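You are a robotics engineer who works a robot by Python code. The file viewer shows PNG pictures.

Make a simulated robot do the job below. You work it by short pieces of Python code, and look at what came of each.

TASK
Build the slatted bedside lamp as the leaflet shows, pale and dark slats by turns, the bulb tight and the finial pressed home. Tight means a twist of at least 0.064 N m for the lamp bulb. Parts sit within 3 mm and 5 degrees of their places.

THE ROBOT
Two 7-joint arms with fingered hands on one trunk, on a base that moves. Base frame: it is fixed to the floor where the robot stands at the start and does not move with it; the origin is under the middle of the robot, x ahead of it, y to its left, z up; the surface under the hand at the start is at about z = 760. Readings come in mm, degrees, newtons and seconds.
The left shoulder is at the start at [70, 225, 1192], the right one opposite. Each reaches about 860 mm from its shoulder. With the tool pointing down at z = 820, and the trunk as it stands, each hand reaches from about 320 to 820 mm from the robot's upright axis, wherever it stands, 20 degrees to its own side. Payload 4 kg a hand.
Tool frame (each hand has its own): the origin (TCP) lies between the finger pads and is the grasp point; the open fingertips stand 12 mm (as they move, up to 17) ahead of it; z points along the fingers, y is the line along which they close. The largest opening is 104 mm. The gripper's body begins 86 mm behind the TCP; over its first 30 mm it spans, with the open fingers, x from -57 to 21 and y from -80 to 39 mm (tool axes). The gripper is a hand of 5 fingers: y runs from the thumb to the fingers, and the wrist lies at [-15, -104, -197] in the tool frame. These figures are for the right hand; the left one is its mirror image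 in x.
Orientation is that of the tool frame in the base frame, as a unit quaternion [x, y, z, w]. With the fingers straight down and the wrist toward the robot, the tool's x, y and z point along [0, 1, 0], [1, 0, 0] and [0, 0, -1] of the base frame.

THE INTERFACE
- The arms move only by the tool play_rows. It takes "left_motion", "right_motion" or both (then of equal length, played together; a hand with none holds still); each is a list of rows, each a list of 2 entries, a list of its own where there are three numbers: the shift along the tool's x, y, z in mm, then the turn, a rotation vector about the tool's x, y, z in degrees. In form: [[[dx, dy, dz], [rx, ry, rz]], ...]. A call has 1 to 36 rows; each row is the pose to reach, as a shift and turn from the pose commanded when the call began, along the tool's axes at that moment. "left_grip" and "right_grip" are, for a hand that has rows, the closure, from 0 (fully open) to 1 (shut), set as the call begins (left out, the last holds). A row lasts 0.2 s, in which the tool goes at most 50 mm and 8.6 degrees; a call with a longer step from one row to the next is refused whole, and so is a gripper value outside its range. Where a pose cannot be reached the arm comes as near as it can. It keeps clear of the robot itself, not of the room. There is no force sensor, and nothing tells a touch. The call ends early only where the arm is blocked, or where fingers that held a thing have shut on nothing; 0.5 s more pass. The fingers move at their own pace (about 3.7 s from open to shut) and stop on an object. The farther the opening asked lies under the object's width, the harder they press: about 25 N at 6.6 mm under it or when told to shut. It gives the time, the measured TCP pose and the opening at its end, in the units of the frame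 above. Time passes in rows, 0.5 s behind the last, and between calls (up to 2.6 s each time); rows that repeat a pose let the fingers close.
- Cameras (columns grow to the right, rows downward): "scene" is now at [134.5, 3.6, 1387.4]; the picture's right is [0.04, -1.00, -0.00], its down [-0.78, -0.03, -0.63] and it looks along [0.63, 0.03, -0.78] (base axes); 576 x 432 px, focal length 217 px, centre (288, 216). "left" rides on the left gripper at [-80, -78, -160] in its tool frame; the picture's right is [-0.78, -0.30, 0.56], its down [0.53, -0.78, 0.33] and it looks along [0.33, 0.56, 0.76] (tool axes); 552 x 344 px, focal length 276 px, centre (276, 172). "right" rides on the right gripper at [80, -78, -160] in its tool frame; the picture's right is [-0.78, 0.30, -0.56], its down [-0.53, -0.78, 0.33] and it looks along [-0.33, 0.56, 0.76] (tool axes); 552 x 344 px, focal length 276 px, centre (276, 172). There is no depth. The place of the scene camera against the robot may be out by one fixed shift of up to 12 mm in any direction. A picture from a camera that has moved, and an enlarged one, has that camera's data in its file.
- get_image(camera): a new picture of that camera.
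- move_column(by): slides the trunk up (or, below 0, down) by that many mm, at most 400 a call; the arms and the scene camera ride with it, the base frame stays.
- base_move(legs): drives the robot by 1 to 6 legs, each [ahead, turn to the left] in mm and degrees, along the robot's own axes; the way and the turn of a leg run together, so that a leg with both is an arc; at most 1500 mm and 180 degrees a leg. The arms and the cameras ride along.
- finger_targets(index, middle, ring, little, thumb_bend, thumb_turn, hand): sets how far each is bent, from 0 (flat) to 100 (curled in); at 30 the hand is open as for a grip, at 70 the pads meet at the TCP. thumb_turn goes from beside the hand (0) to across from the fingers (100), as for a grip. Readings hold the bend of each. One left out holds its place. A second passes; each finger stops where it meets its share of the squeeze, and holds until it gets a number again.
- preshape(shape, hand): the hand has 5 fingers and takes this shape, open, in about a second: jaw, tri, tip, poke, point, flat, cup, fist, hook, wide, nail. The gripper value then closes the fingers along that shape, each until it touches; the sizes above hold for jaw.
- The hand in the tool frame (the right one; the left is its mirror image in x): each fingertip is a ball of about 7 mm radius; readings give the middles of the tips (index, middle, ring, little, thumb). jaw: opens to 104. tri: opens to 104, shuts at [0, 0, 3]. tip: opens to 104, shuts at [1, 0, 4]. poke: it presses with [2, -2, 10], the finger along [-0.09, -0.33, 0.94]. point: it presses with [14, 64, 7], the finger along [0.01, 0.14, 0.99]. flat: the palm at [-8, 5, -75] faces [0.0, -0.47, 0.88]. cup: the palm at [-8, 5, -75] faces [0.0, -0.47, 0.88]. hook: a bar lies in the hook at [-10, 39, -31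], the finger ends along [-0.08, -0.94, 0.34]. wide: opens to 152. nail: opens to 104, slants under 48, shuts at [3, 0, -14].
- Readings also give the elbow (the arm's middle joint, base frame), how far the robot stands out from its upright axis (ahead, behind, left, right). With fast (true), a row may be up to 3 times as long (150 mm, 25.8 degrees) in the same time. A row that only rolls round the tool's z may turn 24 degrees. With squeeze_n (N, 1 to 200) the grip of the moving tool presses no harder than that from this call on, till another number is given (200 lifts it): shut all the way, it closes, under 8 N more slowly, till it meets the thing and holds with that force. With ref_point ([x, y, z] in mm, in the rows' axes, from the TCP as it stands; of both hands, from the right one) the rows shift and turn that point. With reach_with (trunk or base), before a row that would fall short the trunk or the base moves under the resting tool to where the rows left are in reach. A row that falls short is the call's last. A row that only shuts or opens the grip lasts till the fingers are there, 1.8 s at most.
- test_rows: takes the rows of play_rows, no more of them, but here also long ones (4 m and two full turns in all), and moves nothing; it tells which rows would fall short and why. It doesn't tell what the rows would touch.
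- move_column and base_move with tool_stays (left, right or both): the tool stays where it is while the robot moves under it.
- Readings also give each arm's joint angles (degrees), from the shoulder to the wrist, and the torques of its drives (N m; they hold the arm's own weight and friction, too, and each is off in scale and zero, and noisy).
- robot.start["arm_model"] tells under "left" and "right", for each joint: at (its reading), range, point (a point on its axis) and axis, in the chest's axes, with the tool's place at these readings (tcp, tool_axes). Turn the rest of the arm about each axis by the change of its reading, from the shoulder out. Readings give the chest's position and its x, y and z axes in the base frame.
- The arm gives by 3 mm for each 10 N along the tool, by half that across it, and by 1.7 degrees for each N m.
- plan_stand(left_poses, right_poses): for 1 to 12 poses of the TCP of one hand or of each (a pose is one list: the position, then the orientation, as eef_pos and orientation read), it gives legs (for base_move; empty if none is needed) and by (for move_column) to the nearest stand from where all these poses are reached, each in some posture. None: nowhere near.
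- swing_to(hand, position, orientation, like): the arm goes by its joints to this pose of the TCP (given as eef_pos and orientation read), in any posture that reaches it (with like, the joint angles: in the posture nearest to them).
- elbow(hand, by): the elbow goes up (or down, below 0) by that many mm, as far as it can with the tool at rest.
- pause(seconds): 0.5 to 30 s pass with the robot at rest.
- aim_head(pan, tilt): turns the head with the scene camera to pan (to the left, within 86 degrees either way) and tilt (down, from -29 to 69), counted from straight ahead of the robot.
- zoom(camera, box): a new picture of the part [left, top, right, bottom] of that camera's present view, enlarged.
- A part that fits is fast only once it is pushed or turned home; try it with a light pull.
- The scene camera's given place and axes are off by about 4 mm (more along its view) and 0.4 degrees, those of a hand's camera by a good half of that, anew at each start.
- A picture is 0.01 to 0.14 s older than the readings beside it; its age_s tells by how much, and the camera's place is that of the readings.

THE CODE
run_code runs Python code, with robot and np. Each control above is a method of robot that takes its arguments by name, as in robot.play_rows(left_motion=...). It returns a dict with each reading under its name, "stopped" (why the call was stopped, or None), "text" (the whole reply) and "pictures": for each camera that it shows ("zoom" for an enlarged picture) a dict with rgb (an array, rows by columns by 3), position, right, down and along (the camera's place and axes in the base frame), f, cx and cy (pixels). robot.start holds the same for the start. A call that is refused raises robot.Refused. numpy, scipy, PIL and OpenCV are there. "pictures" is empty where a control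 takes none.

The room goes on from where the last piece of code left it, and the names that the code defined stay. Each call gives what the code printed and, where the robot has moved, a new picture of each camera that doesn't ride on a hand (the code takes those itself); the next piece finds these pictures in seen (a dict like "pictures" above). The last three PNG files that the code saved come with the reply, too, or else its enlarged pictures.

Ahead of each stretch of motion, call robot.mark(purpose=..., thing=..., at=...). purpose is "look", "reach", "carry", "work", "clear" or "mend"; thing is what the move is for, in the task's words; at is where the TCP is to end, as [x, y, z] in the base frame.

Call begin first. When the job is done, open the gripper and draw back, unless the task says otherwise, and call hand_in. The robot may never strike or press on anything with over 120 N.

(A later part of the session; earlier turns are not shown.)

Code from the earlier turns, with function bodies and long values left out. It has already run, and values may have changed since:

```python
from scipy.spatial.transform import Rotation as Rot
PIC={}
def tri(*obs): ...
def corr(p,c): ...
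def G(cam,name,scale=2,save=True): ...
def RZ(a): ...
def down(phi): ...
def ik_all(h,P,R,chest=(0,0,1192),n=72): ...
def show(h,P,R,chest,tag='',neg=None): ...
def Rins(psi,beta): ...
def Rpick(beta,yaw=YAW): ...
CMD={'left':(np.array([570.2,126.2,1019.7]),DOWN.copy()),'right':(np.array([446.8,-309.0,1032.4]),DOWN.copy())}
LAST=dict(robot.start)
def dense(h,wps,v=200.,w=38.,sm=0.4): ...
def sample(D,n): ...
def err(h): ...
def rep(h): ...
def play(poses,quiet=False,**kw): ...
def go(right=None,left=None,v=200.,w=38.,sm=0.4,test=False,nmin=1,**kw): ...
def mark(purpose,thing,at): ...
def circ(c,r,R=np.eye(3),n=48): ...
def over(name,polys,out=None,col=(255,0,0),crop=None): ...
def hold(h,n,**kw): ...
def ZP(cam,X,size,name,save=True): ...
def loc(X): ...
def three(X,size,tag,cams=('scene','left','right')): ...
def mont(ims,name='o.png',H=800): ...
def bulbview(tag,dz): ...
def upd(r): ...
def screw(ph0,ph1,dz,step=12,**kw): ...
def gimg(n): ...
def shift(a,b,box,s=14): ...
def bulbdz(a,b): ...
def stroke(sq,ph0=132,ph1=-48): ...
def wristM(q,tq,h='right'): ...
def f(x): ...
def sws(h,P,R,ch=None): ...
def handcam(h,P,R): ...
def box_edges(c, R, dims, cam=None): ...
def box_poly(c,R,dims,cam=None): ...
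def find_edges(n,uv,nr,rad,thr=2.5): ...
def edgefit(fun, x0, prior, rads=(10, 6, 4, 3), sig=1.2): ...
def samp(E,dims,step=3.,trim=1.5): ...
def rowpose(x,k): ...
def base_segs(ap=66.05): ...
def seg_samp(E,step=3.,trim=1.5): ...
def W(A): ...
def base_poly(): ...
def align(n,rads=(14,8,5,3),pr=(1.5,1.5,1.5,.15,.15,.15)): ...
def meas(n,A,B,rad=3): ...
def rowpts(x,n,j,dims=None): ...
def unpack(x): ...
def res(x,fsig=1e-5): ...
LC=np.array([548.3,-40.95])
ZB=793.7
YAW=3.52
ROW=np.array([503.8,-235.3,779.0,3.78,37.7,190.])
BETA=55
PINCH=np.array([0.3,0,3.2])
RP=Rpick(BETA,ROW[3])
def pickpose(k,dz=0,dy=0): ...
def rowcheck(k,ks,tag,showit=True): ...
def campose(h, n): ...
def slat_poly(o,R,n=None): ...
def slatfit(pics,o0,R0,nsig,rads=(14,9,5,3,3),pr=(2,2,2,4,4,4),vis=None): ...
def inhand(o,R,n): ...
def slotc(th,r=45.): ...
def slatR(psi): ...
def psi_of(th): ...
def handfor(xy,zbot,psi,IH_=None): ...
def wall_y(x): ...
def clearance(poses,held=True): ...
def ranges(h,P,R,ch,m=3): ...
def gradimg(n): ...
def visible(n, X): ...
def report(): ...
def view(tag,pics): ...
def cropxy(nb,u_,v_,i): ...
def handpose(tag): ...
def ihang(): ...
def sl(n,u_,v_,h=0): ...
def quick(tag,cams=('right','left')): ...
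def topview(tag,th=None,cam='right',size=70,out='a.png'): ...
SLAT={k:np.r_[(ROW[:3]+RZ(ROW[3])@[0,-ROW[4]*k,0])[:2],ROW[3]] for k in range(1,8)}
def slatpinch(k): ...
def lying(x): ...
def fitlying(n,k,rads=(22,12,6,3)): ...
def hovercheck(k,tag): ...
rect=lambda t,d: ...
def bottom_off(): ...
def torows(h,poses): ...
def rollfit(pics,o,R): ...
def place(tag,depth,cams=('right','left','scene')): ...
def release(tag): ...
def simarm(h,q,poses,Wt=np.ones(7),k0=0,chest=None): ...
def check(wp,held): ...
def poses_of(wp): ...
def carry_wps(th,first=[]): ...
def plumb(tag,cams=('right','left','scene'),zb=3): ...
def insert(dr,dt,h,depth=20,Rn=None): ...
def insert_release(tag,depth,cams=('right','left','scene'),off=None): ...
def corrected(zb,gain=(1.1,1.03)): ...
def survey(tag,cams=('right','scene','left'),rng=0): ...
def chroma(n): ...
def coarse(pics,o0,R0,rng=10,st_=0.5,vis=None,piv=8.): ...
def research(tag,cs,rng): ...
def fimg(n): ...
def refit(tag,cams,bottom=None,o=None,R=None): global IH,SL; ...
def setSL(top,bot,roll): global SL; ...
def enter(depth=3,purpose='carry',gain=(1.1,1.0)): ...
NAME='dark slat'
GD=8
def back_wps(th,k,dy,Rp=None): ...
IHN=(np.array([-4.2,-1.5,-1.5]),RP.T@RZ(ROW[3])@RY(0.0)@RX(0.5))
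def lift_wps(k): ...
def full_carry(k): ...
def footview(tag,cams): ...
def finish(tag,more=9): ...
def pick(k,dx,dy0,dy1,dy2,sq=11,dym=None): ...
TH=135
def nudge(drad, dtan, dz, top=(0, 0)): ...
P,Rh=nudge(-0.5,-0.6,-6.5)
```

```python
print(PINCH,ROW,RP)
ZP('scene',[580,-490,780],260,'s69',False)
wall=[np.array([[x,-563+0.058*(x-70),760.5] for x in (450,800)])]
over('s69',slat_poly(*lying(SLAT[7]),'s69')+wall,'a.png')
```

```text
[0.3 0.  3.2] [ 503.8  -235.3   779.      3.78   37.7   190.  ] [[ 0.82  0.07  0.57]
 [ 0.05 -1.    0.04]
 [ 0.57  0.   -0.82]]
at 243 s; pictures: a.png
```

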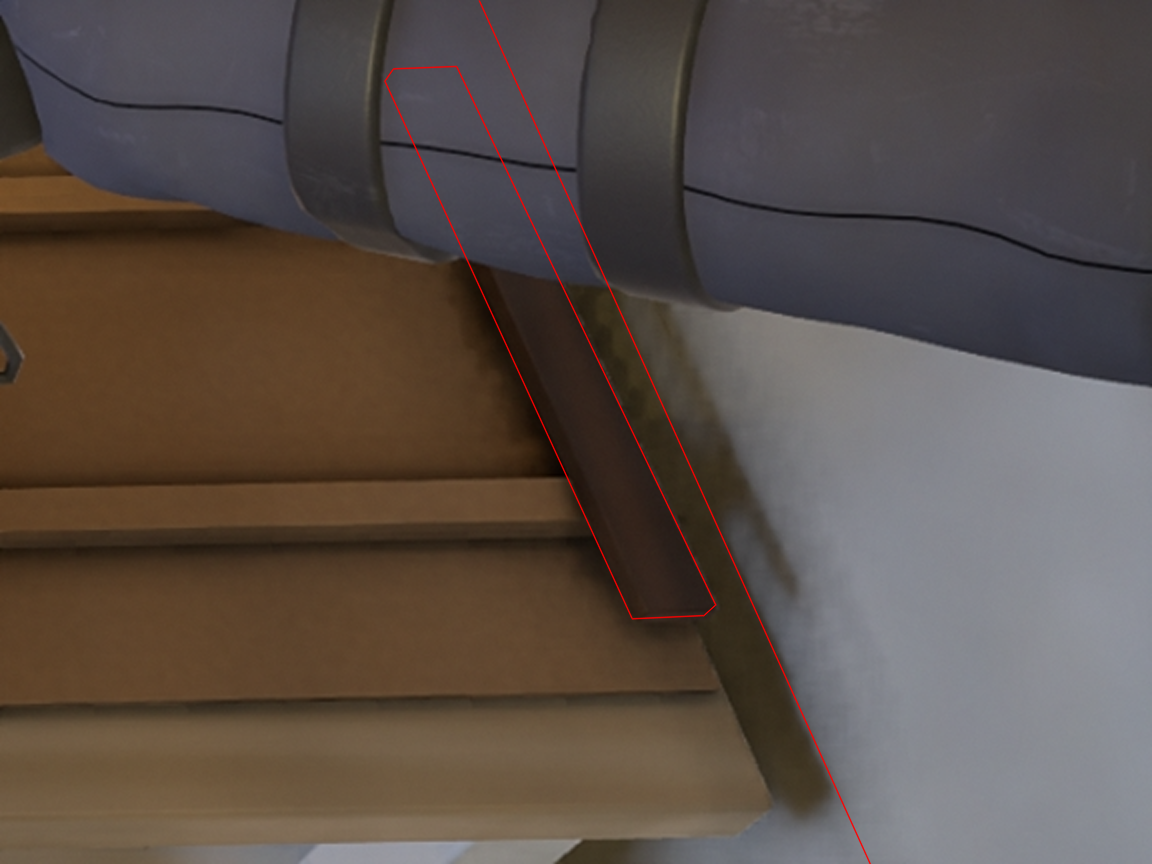

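```python
c=[(n,PIC[n]['position'].round(),round(PIC[n]['f'])) for n in PIC if n[0]=='r' and PIC[n]['position'][1]<-230]
for a in c: print(a)
p,R=CMD['right']
ZP('left',p+R@[0,10,-50],200,'l70',False); ZP('scene',p+R@[0,10,-50],170,'s70',False); G('right','r70')
p,R=campose('right','r70')
def tb(X): return p+np.array(X,float)@R.T
pol=[tb([[0,41,10],[0,41,-110]]),tb([[0,0,10],[0,0,-110]])]+[tb([[0,0,z],[0,41,z]]) for z in (0,-20,-40,-60,-80,-100)]
over('l70',pol,'a.png'); over('s70',pol,'b.png'); over('r70',pol,'c.png')
```

```text
('r35', array([ 493., -347.,  978.]), 688)
('r36', array([ 493., -344.,  963.]), 652)
('r39', array([ 498., -383.,  979.]), 697)
('r40', array([ 496., -381.,  962.]), 653)
('r51', array([ 484., -233.,  979.]), 697)
('r52', array([ 484., -231.,  961.]), 651)
('r53', array([ 485., -230., 1012.]), 333)
('r57', array([ 486., -267.,  978.]), 697)
('r58', array([ 488., -264.,  961.]), 648)
('r59', array([ 520., -259., 1011.]), 282)
('r59b', array([ 520., -259., 1011.]), 640)
('r60', array([ 518., -258., 1001.]), 1300)
('r60t', array([ 519., -259., 1002.]), 980)
('r60tb', array([ 519., -259., 1002.]), 642)
('r61t', array([ 519., -259.,  993.]), 974)
('r61tb', array([ 519., -259.,  993.]), 639)
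('r62', array([ 490., -304.,  978.]), 690)
at 243 s; pictures: a.png, b.png, c.png
```

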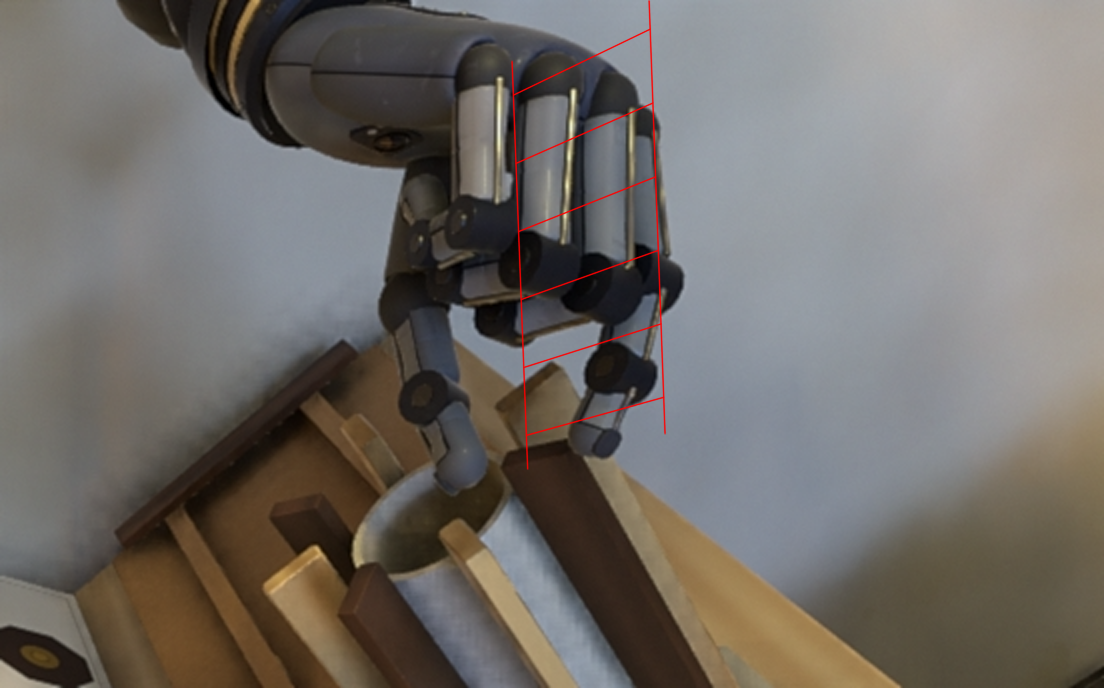

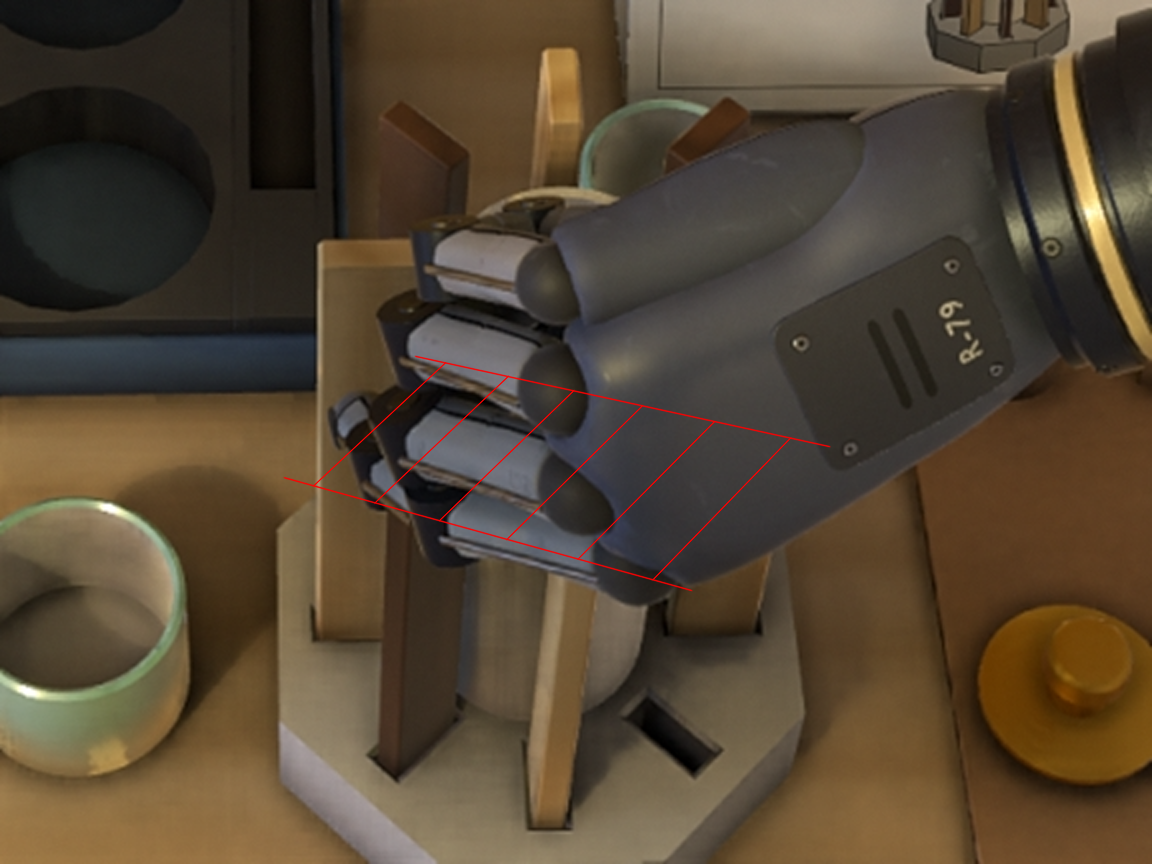

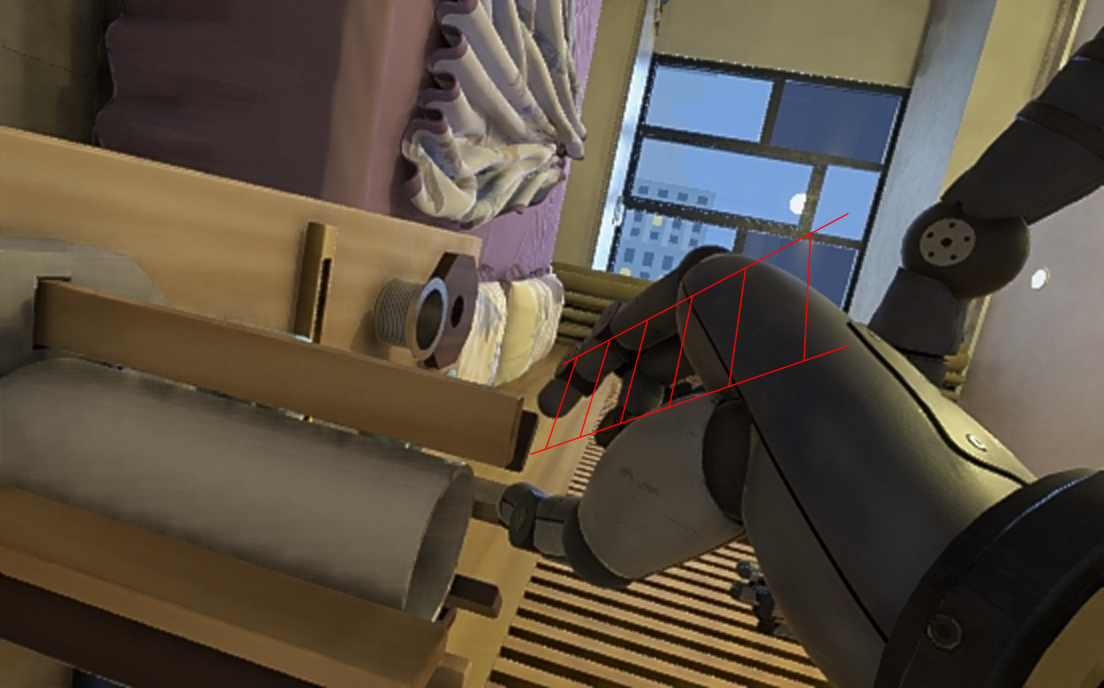

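```python
for nm,a,b in [('iPIP',(655,283),(437,520)),('iDIP',(620,370),(378,465)),('iMCP',(636,128),(632,565)),('mPIP',(604,292),(405,440)),('mMCP',(612,97),(575,492)),('rPIP',(540,262),(410,345)),('rMCP',(551,82),(555,390)),('lPIP',(482,224),(440,258)),('itip',(594,438),(355,420))]:
    t=tri(('l70',*a),('s70',*b)); X=t[0] if isinstance(t,tuple) else t
    print(nm,((X-p)@R).round(1), t[1] if isinstance(t,tuple) else '')
wall=[np.array([[x,wall_y(x),z] for x in (400,800)]) for z in (760.5,740)]
over('r39',slat_poly(*lying(SLAT[7]),'r39')+wall,'a.png'); over('r40',slat_poly(*lying(SLAT[7]),'r40')+wall,'b.png')
```

```text
iPIP [  4.2  37.7 -33.2] [0.1, 0.1]
iDIP [ -0.2  30.3 -10.5] [1.0, 1.0]
iMCP [  9.7  31.3 -80.2] [0.2, 0.2]
mPIP [-12.1  32.4 -28.8] [1.0, 1.0]
mMCP [-11.6  35.4 -80.5] [0.0, 0.0]
rPIP [-31.3  24.9 -35. ] [1.2, 1.2]
rMCP [-31.3  29.2 -80.9] [0.5, 0.5]
lPIP [-46.5  16.4 -44.3] [0.4, 0.4]
itip [-1.  21.6  6.4] [0.4, 0.4]
at 243 s; pictures: a.png, b.png
```

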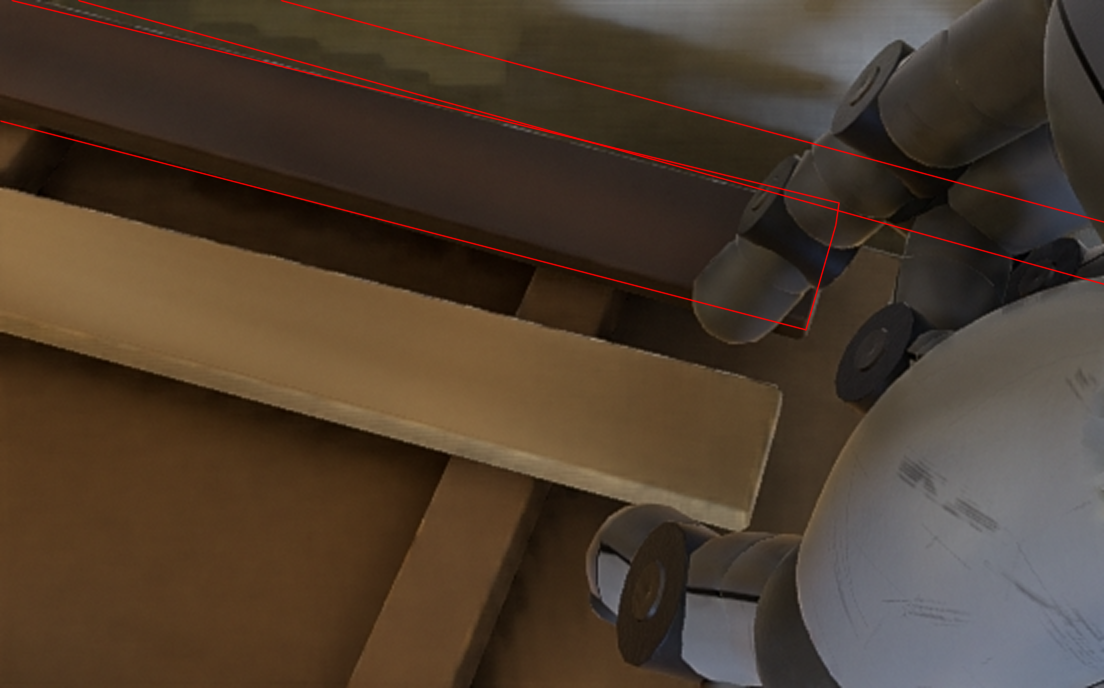

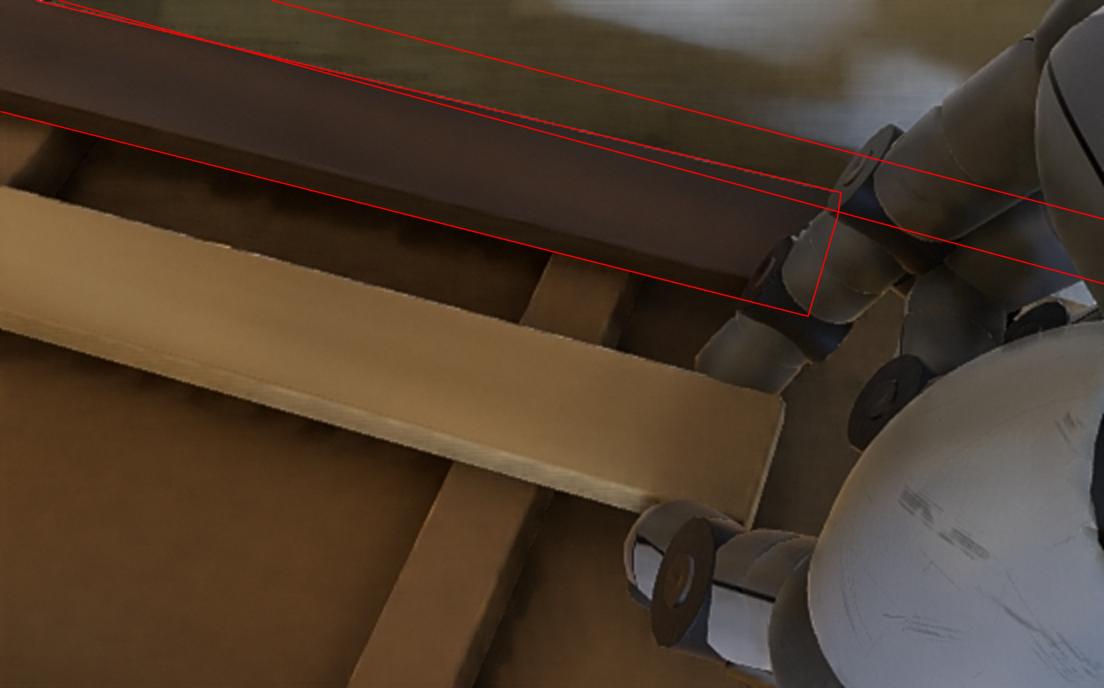

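```python
Y7=-4.0; RP7=RZ(Y7-ROW[3])@RP
print(Rot.from_matrix(RP@Rpick(BETA,0).T).as_rotvec(degrees=True),GD)
tipT=np.r_[SLAT[7][:2],ROW[2]]+RZ(SLAT[7][2])@[11,-20,0]
P7=tipT-RP7@[2.5,42,4.5]
wp=back_wps(135,7,22,RP7); wp[-2]=(P7+[0,12,36],RP7); wp[-1]=(P7+[0,0,16],RP7,130)
print(P7,[np.round(w[0]) for w in wp]); check(wp,False)
```

```text
[ 0.   -0.    3.78] 8
[ 534.09 -476.68  781.25] [array([515., -13., 998.]), array([ 524.,  -40., 1000.]), array([ 535, -170,  990]), array([ 525, -330,  872]), array([ 534., -465.,  817.]), array([ 534., -477.,  797.])]
38 every row is in reach
right fingertips at the last pose, as now bent (base frame): [[534.0, -497.0, 796.0], [499.0, -470.0, 833.0], [480.0, -466.0, 832.0], [469.0, -463.0, 830.0], [537.0, -454.0, 796.0]]
{'lamp': (17, 0), 'base': (168, 0), 'finial': (111, 28), 'cupA': (196, 0), 'cupB': (159, 0), 'holder': (184, 28), 'slat180': (17, 0), 'slat0': (45, 0), 'slat90': (14, 0), 'slat270': (23, 16), 'slat45': (31, 0), 'slat315': (34, 15), 'slat135': (3, 0), 'wall': (19, 37), 'leaf': (207, 37), 'rack': (4, 37)}
end [ 16.  36. -41.  63. -14. -56. 152.] [ 159. -409. 1118.] elbow min -428 min |q6| 4 q7 max 152
at 243 s; pictures: scene
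```

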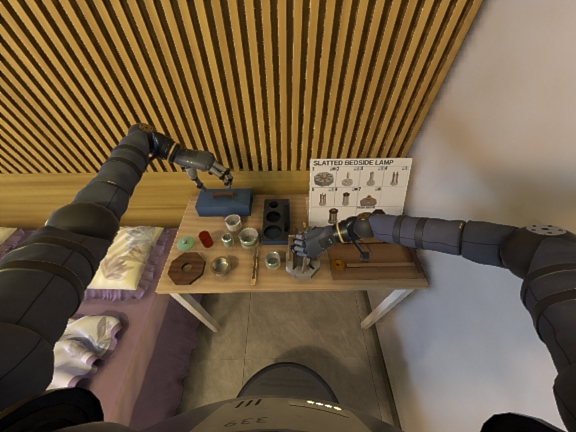

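```python
wp[-2]=(P7+[0,18,36],RP7); wp[-1]=(P7+[0,4,16],RP7,100)
mark('reach',NAME,wp[-1][0]); go(right=wp,v=240,w=42.4,right_grip=0.33); print(LAST['right_fingertips']); fits=hovercheck(7,'71')
ZP('scene',[530,-510,810],120,'s71')
```

```text
right t 250.5 pos [534.1, -472.7, 796.7] err [ 0.01 -0.02 -0.55] [-0.1   0.06  0.12] w 73.0 
  q [15.7, 36.0, -40.8, 63.3, -13.9, -57.1, 152.0] elbow [159.6, -410.1, 1116.9] chest 1377.4 out 528.0 
  tq [10.73, 8.64, 3.49, 3.21, -0.95, -0.24, 0.06]
[[0.1, 41.5, 4.4], [-9.1, -3.4, -47.3], [-25.0, -6.9, -54.8], [-36.2, -8.4, -62.7], [0.3, -43.2, 3.3]]
slat 7 [ 520.55 -498.77    5.09] [-2.42  1.23 -0.21] [97, 104]
 index [ 11.79 -16.63  14.26] thumb [24.75 67.08 15.04] pose-cmd [ 0.01 -0.02 -0.55] neighbours {}
at 251 s; pictures: scene, o.png, s71.png
```

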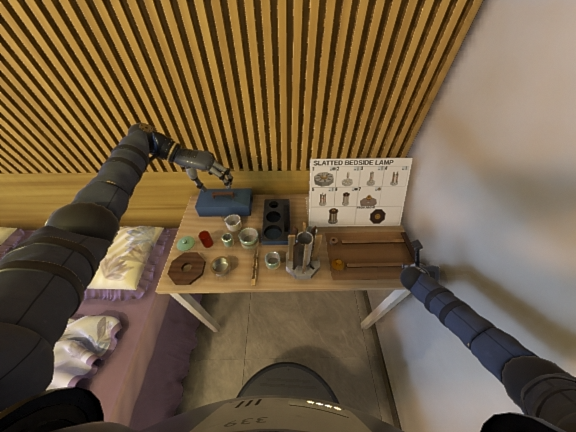

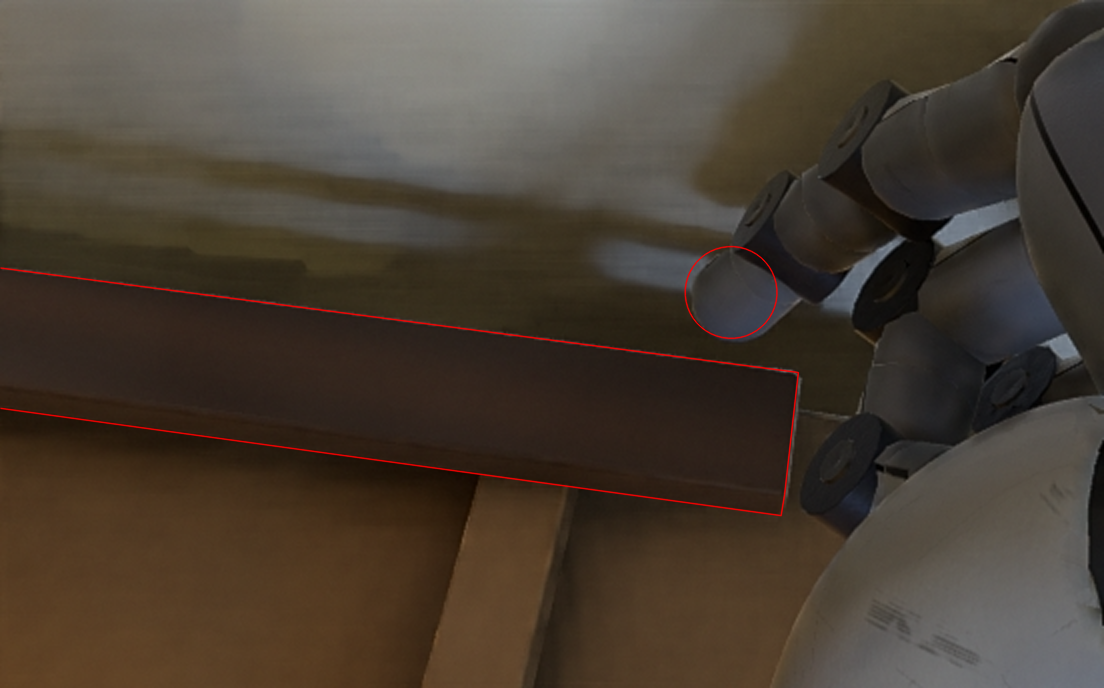

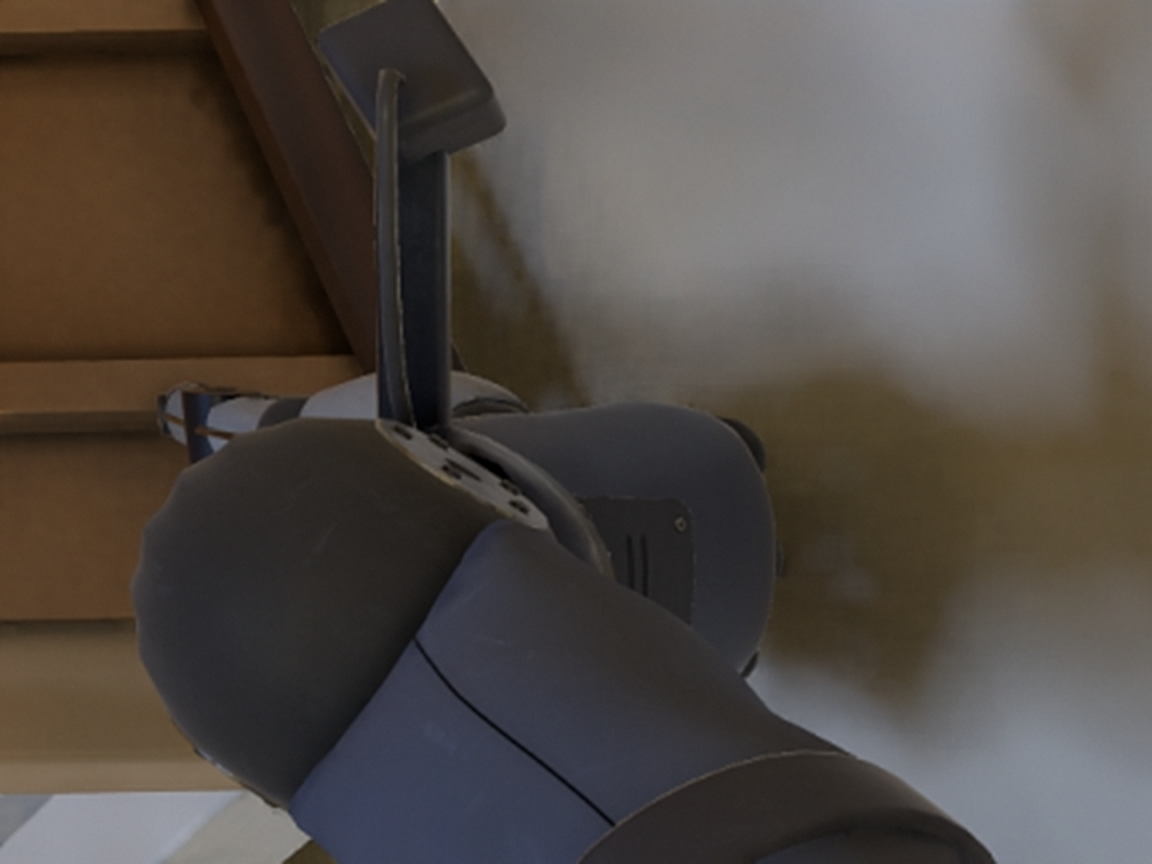

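```python
SLAT[7]=fits[7]
p,Rh=CMD['right']; P=p+[-2.3,-3.3,-15.5]; mark('reach',NAME,P)
go(right=[(p+[-2.3,-3.3,-5],None,30),(P,None,30)],sm=0.2)
hold('right',1,right_grip=0.74); print(LAST['right_fingertips'])
SLAT[7]=SLAT[7]+[0,20,-7.9]; fits=hovercheck(7,'72')
```

```text
right t 251.6 pos [531.7, -475.2, 783.7] err [-0.09  0.78  1.95] [-0.17  0.06 -0.02] w 73.0 
  q [15.9, 34.7, -40.9, 59.5, -15.5, -54.6, 153.4] elbow [159.8, -400.9, 1113.8] chest 1377.4 out 531.0 
  tq [11.39, 8.66, 3.05, 2.57, -0.96, -0.17, 0.05]
right t 253.3 pos [531.6, -475.1, 783.8] err [-0.19  0.88  2.05] [-0.21  0.06  0.09] w 26.3 
  q [15.9, 34.7, -40.9, 59.5, -15.5, -54.6, 153.3] elbow [159.8, -400.9, 1113.8] chest 1377.4 out 521.0 
  tq [10.79, 9.24, 3.14, 2.8, -0.86, -0.27, 0.05]
[[0.0, 21.1, 3.8], [-9.1, -3.4, -47.3], [-25.0, -6.9, -54.8], [-36.2, -8.4, -62.7], [-0.2, -21.8, 3.2]]
slat 7 [ 523.71 -478.33   -3.17] [ 3.15  0.44 -0.36] [51, 76]
 index [  9.57 -17.47   1.7 ] thumb [ 9.67 25.44  2.04] pose-cmd [-0.19  0.88  2.05] neighbours {}
at 253 s; pictures: scene, o.png
```

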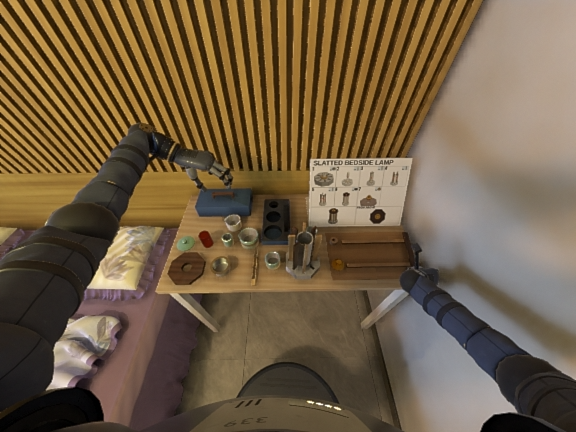

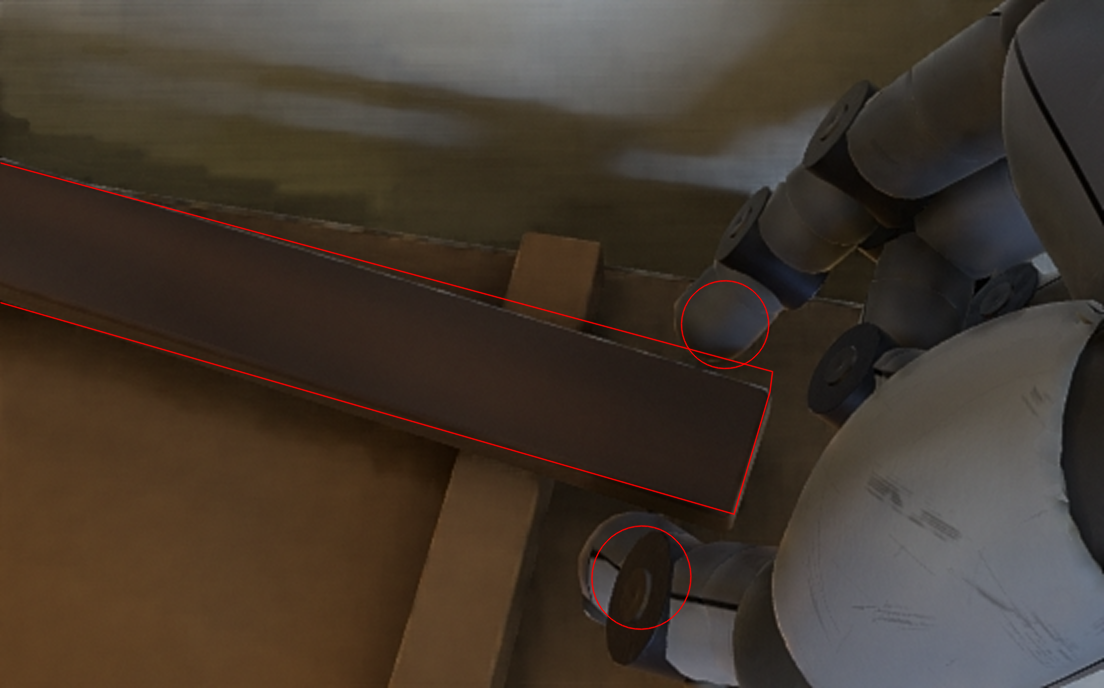

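```python
SLAT[7]=np.array([523.3,-475.0,-5.0]); fits=hovercheck(7,'72')
```

```text
slat 7 [ 523.29 -474.88   -4.85] [-0.01  0.12  0.15] [103, 111]
 index [ 10.79 -20.58   1.7 ] thumb [ 9.63 22.31  2.04] pose-cmd [-0.19  0.88  2.05] neighbours {}
at 253 s; pictures: o.png
```

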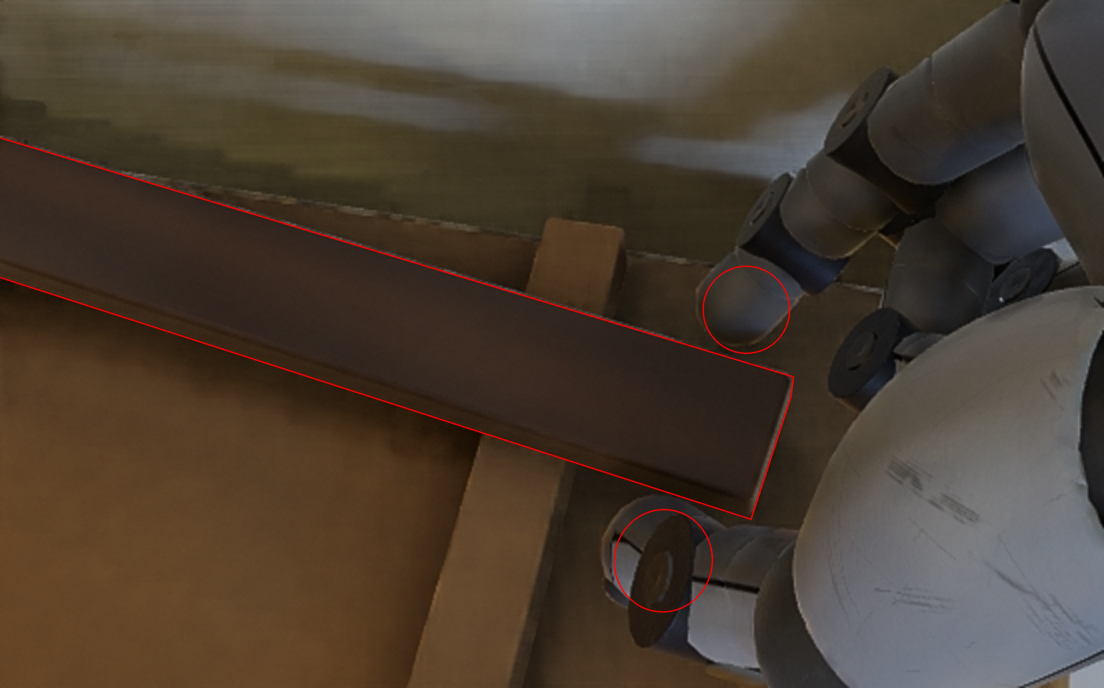

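```python
SLAT[7]=fits[7]
p,Rh=CMD['right']; P=p+[-1.8,-0.4,-1.6]; Rh=RZ(-1.1)@Rh; mark('reach',NAME,P)
play({'right':[(P,Rh)]*3},right_grip=1.0,squeeze_n=11); print(LAST['right_fingertips']); fits=hovercheck(7,'73')
TH=225; IH=IHN; wp=full_carry(7); print([np.round(w[0]) for w in wp]); check(wp,True)
```

```text
right t 254.4 pos [528.6, -475.8, 782.2] err [-1.39  0.58  2.05] [-0.    0.16  0.17] w 16.1 
  q [15.9, 34.2, -40.7, 59.2, -15.7, -55.4, 153.9] elbow [163.1, -399.4, 1112.0] chest 1377.4 out 516.0 
  tq [10.83, 8.77, 2.87, 2.55, -0.72, -0.18, -0.01]
[[0.7, 15.6, 4.5], [-9.1, -3.4, -51.1], [-25.8, -6.9, -59.0], [-35.6, -8.0, -65.0], [0.4, -16.6, 2.9]]
slat 7 [ 520.71 -474.56   -4.94] [-2.58  0.33 -0.1 ] [97, 106]
 index [ 11.12 -16.16  -0.07] thumb [ 9.94 16.04  1.02] pose-cmd [-1.39  0.58  2.05] neighbours {}
[array([ 530., -473.,  822.]), array([ 538., -386.,  865.]), array([ 519., -285.,  970.]), array([ 501., -183., 1016.]), array([ 493., -104., 1001.]), array([516., -76., 993.]), array([518., -74., 984.])]
30 every row is in reach
right fingertips at the last pose, as now bent (base frame): [[530.0, -64.0, 984.0], [488.0, -51.0, 1023.0], [487.0, -55.0, 1041.0], [488.0, -57.0, 1053.0], [508.0, -87.0, 984.0]]
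{'lamp': (16, 29), 'base': (5, 29), 'finial': (23, 18), 'cupA': (117, 14), 'cupB': (127, 29), 'holder': (63, 14), 'slat180': (23, 29), 'slat0': (49, 29), 'slat90': (44, 29), 'slat270': (21, 29), 'slat45': (54, 29), 'slat315': (36, 29), 'slat135': (31, 29), 'wall': (21, 0), 'leaf': (57, 0), 'rack': (16, 29)}
end [ 51.  26. -97. 107. -15. -81.  31.] [ 305. -352. 1183.] elbow min -418 min |q6| 56 q7 max 153
at 254 s; pictures: scene, o.png
```

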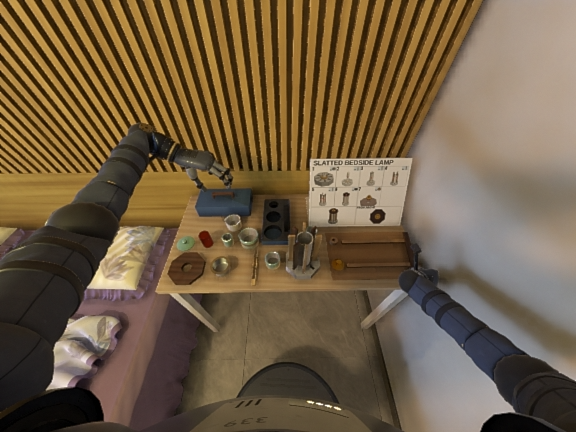

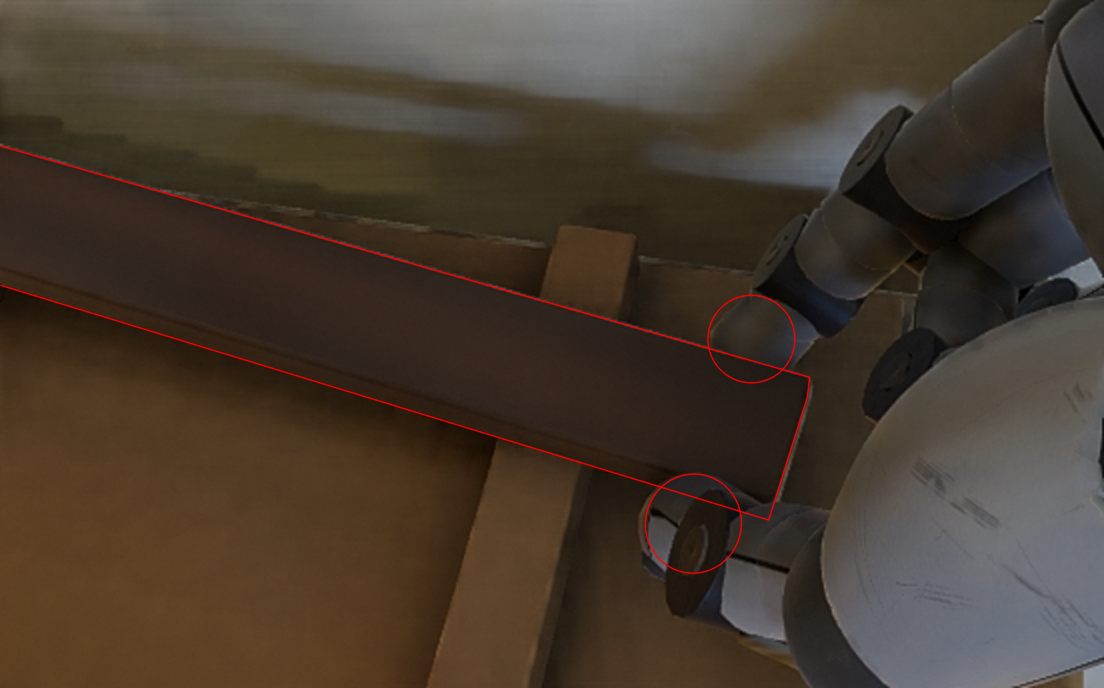

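```python
IH=(IHN[0]-2.0*IHN[1][:,0],IHN[1]); del SLAT[7]; wp=full_carry(7)
mark('carry',NAME,wp[-1][0]); go(right=wp,v=220,w=42.4); print(LAST['right_fingertips']); survey('74',('right','left','scene'),7)
```

```text
right t 260.5 pos [518.4, -73.7, 983.2] err [ 0.48 -0.19  0.8 ] [ 0.05  0.16 -0.09] w 15.3 
  q [51.5, 26.0, -98.0, 106.8, -14.8, -81.3, 31.5] elbow [307.3, -349.8, 1184.9] chest 1375.8 out 415.0 
  tq [13.71, 0.43, 4.96, 3.29, -1.3, -0.05, 0.17]
[[0.7, 14.8, 3.1], [-8.1, -1.5, -59.0], [-25.2, -4.8, -66.2], [-37.0, -5.3, -69.7], [1.0, -15.6, 3.2]]
r74b [ 0.83  0.48 -0.07 -0.03 -0.02  0.1 ] [100, 112]
l74b [ 0.8   0.02 -0.46 -0.06 -0.02 -0.13] [150, 153]
s74b [ 0.07  0.22  1.47 -0.02 -0.01  0.01] [79, 88]
coarse [ 0.    0.25 -1.5 ] 164
fit [-0.36 -0.83  0.17  0.   -0.04  0.55] sd [0.17 0.16 0.19 0.01 0.09 0.06] n ['l', 'r', 's'] [ 0.03 -0.04  0.06  0.07 -0.22  0.09 -0.08  0.28 -0.09] [204, 224]
roll [0.44 0.21 0.  ] [22, 30]
fit [ 0.06  0.03 -0.1   0.   -0.11  0.02] sd [0.16 0.15 0.18 0.01 0.08 0.05] n ['l', 'r', 's'] [-0.01 -0.02  0.02  0.11 -0.36  0.08 -0.1   0.38 -0.11] [314, 344]
top (rad,tan,z) [  0.56   0.64 196.95] bottom [-2.04  0.35  6.97] rot [-0.09  0.78 -0.58] ih [-6.04 -0.96 -2.92]
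droop,yaw,roll [ 0.1  -0.93  0.95]
at 260 s; pictures: scene, a.png, b.png
```

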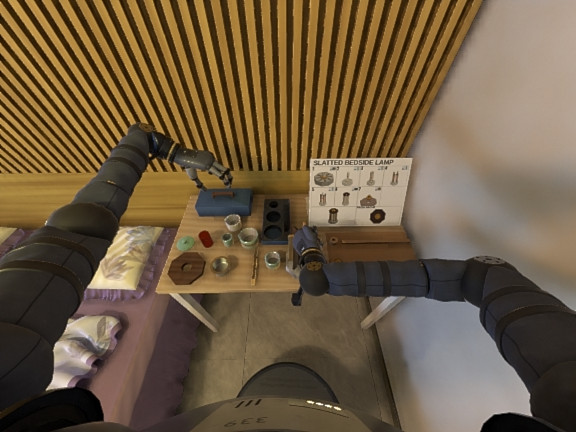

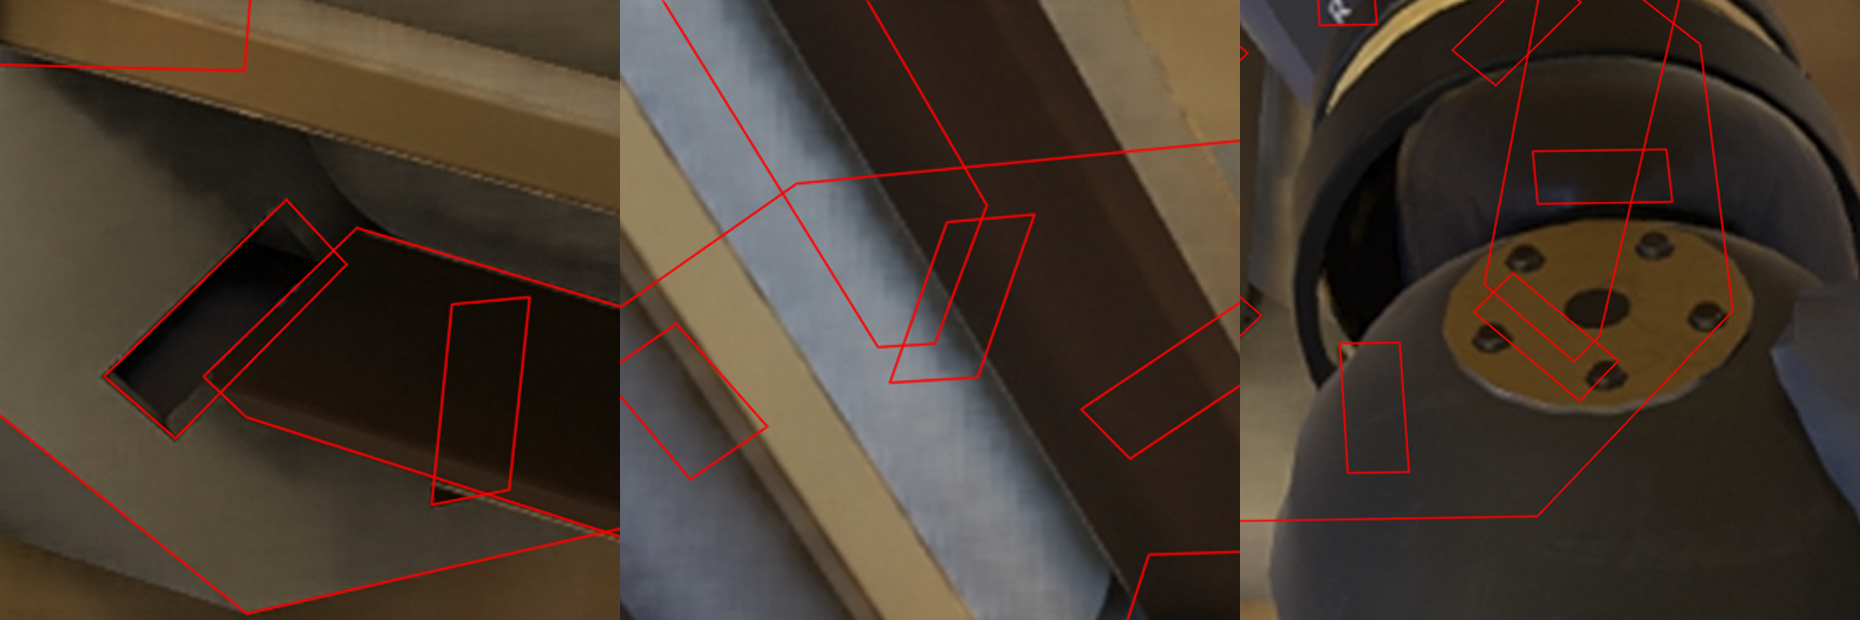

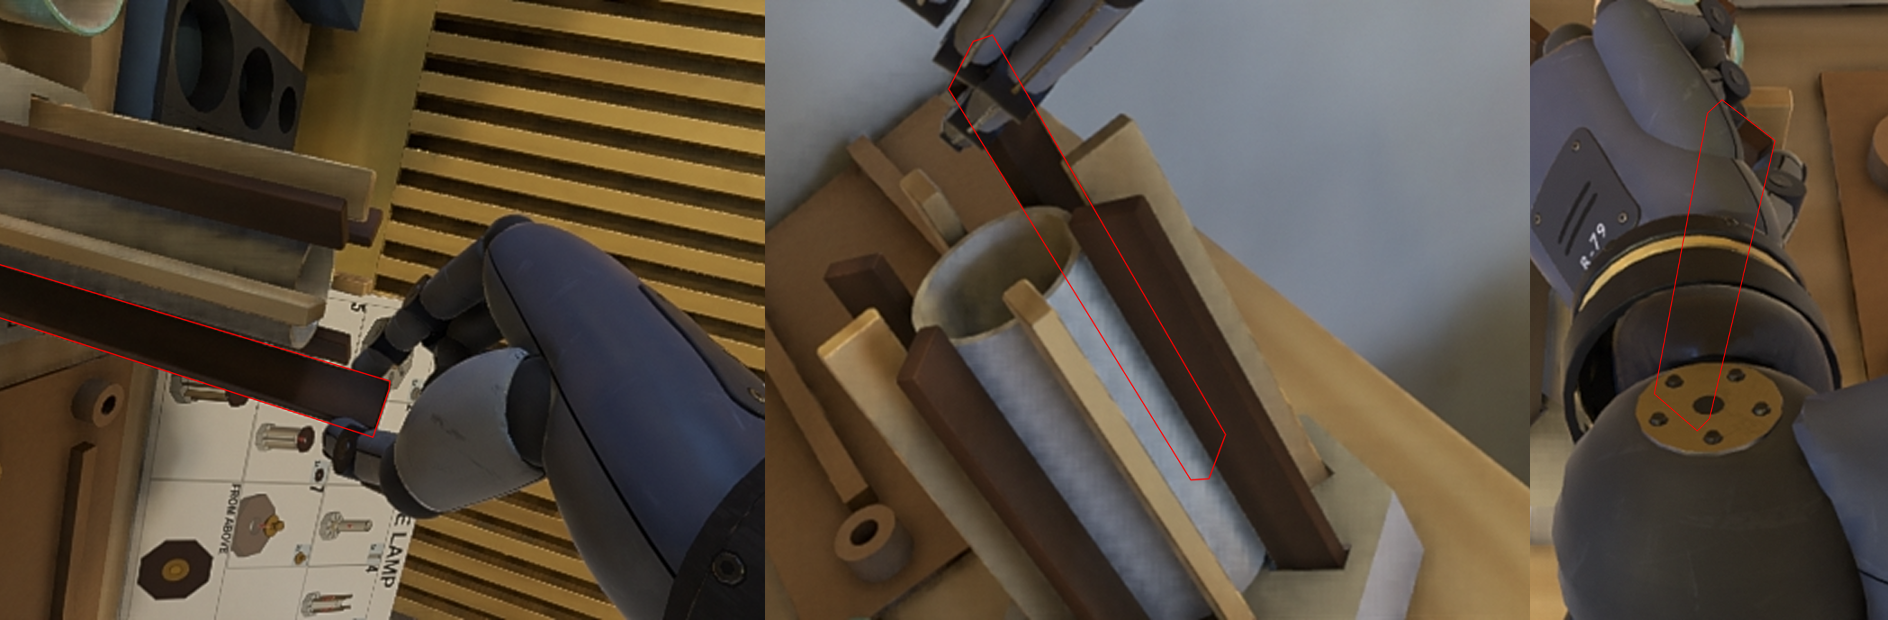

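```python
enter(4.5,gain=(1.0,0.9)); footview('75',('right',))
```

```text
right t 261.8 pos [517.1, -70.1, 972.0] err [-0.63  2.67  1.07] [ 0.09 -0.2  -0.13] w 15.6 
  q [50.7, 25.5, -98.7, 105.2, -16.0, -80.4, 31.8] elbow [307.8, -347.9, 1180.9] chest 1375.8 out 413.0 
  tq [14.0, 0.28, 5.23, 3.01, -1.13, -0.05, 0.16]
[[0.7, 15.5, 4.5], [-8.1, -1.5, -59.0], [-25.2, -4.8, -66.2], [-37.0, -5.3, -69.7], [1.0, -15.6, 3.2]]
at 262 s; pictures: scene, a.png
```

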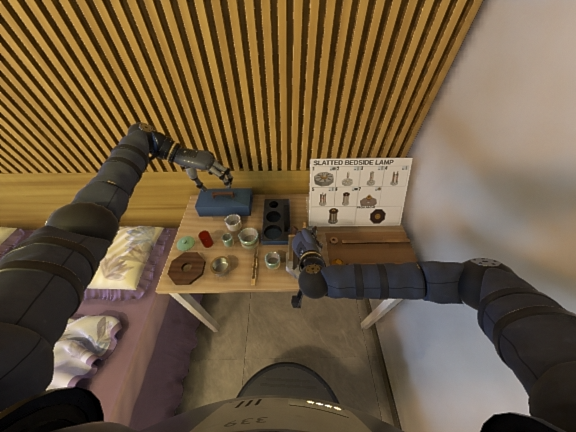

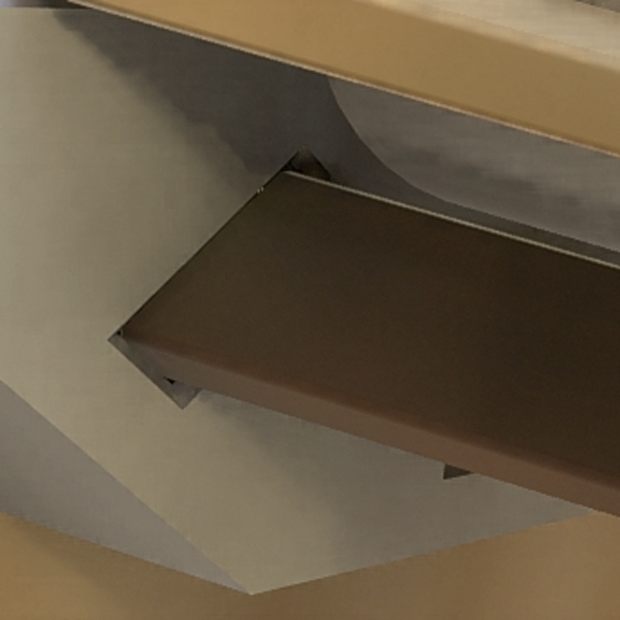

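```python
ZP('right',CMD['right'][0],70,'r76',False); ZP('right',[*slotc(TH),ZB],35,'r76f',False); ZP('right',[*LC,ZB+5],135,'r76b',False); x_,q=align('r76b',rads=(20,12,6,3)); print(x_,q)
PIC['r76']=corr(PIC['r76'],x_); PIC['r76f']=corr(PIC['r76f'],x_)
p,Rh=handpose('76'); o,R=p+Rh@IH[0],Rh@IH[1]; F=RZ(TH+YAW); print((o-[*slotc(TH),ZB])@F,(o+190*R[:,0]-[*slotc(TH),ZB])@F)
over('r76',slat_poly(o,R,'r76'),'a.png'); over('r76f',slat_poly(o,R,'r76f'),'b.png')
```

```text
[ 0.24  0.91 -0.92 -0.04  0.03 -0.07] (np.int64(109), 114)
[ -0.38  -3.15 185.72] [-1.84 -2.14 -4.28]
at 262 s; pictures: a.png, b.png
```

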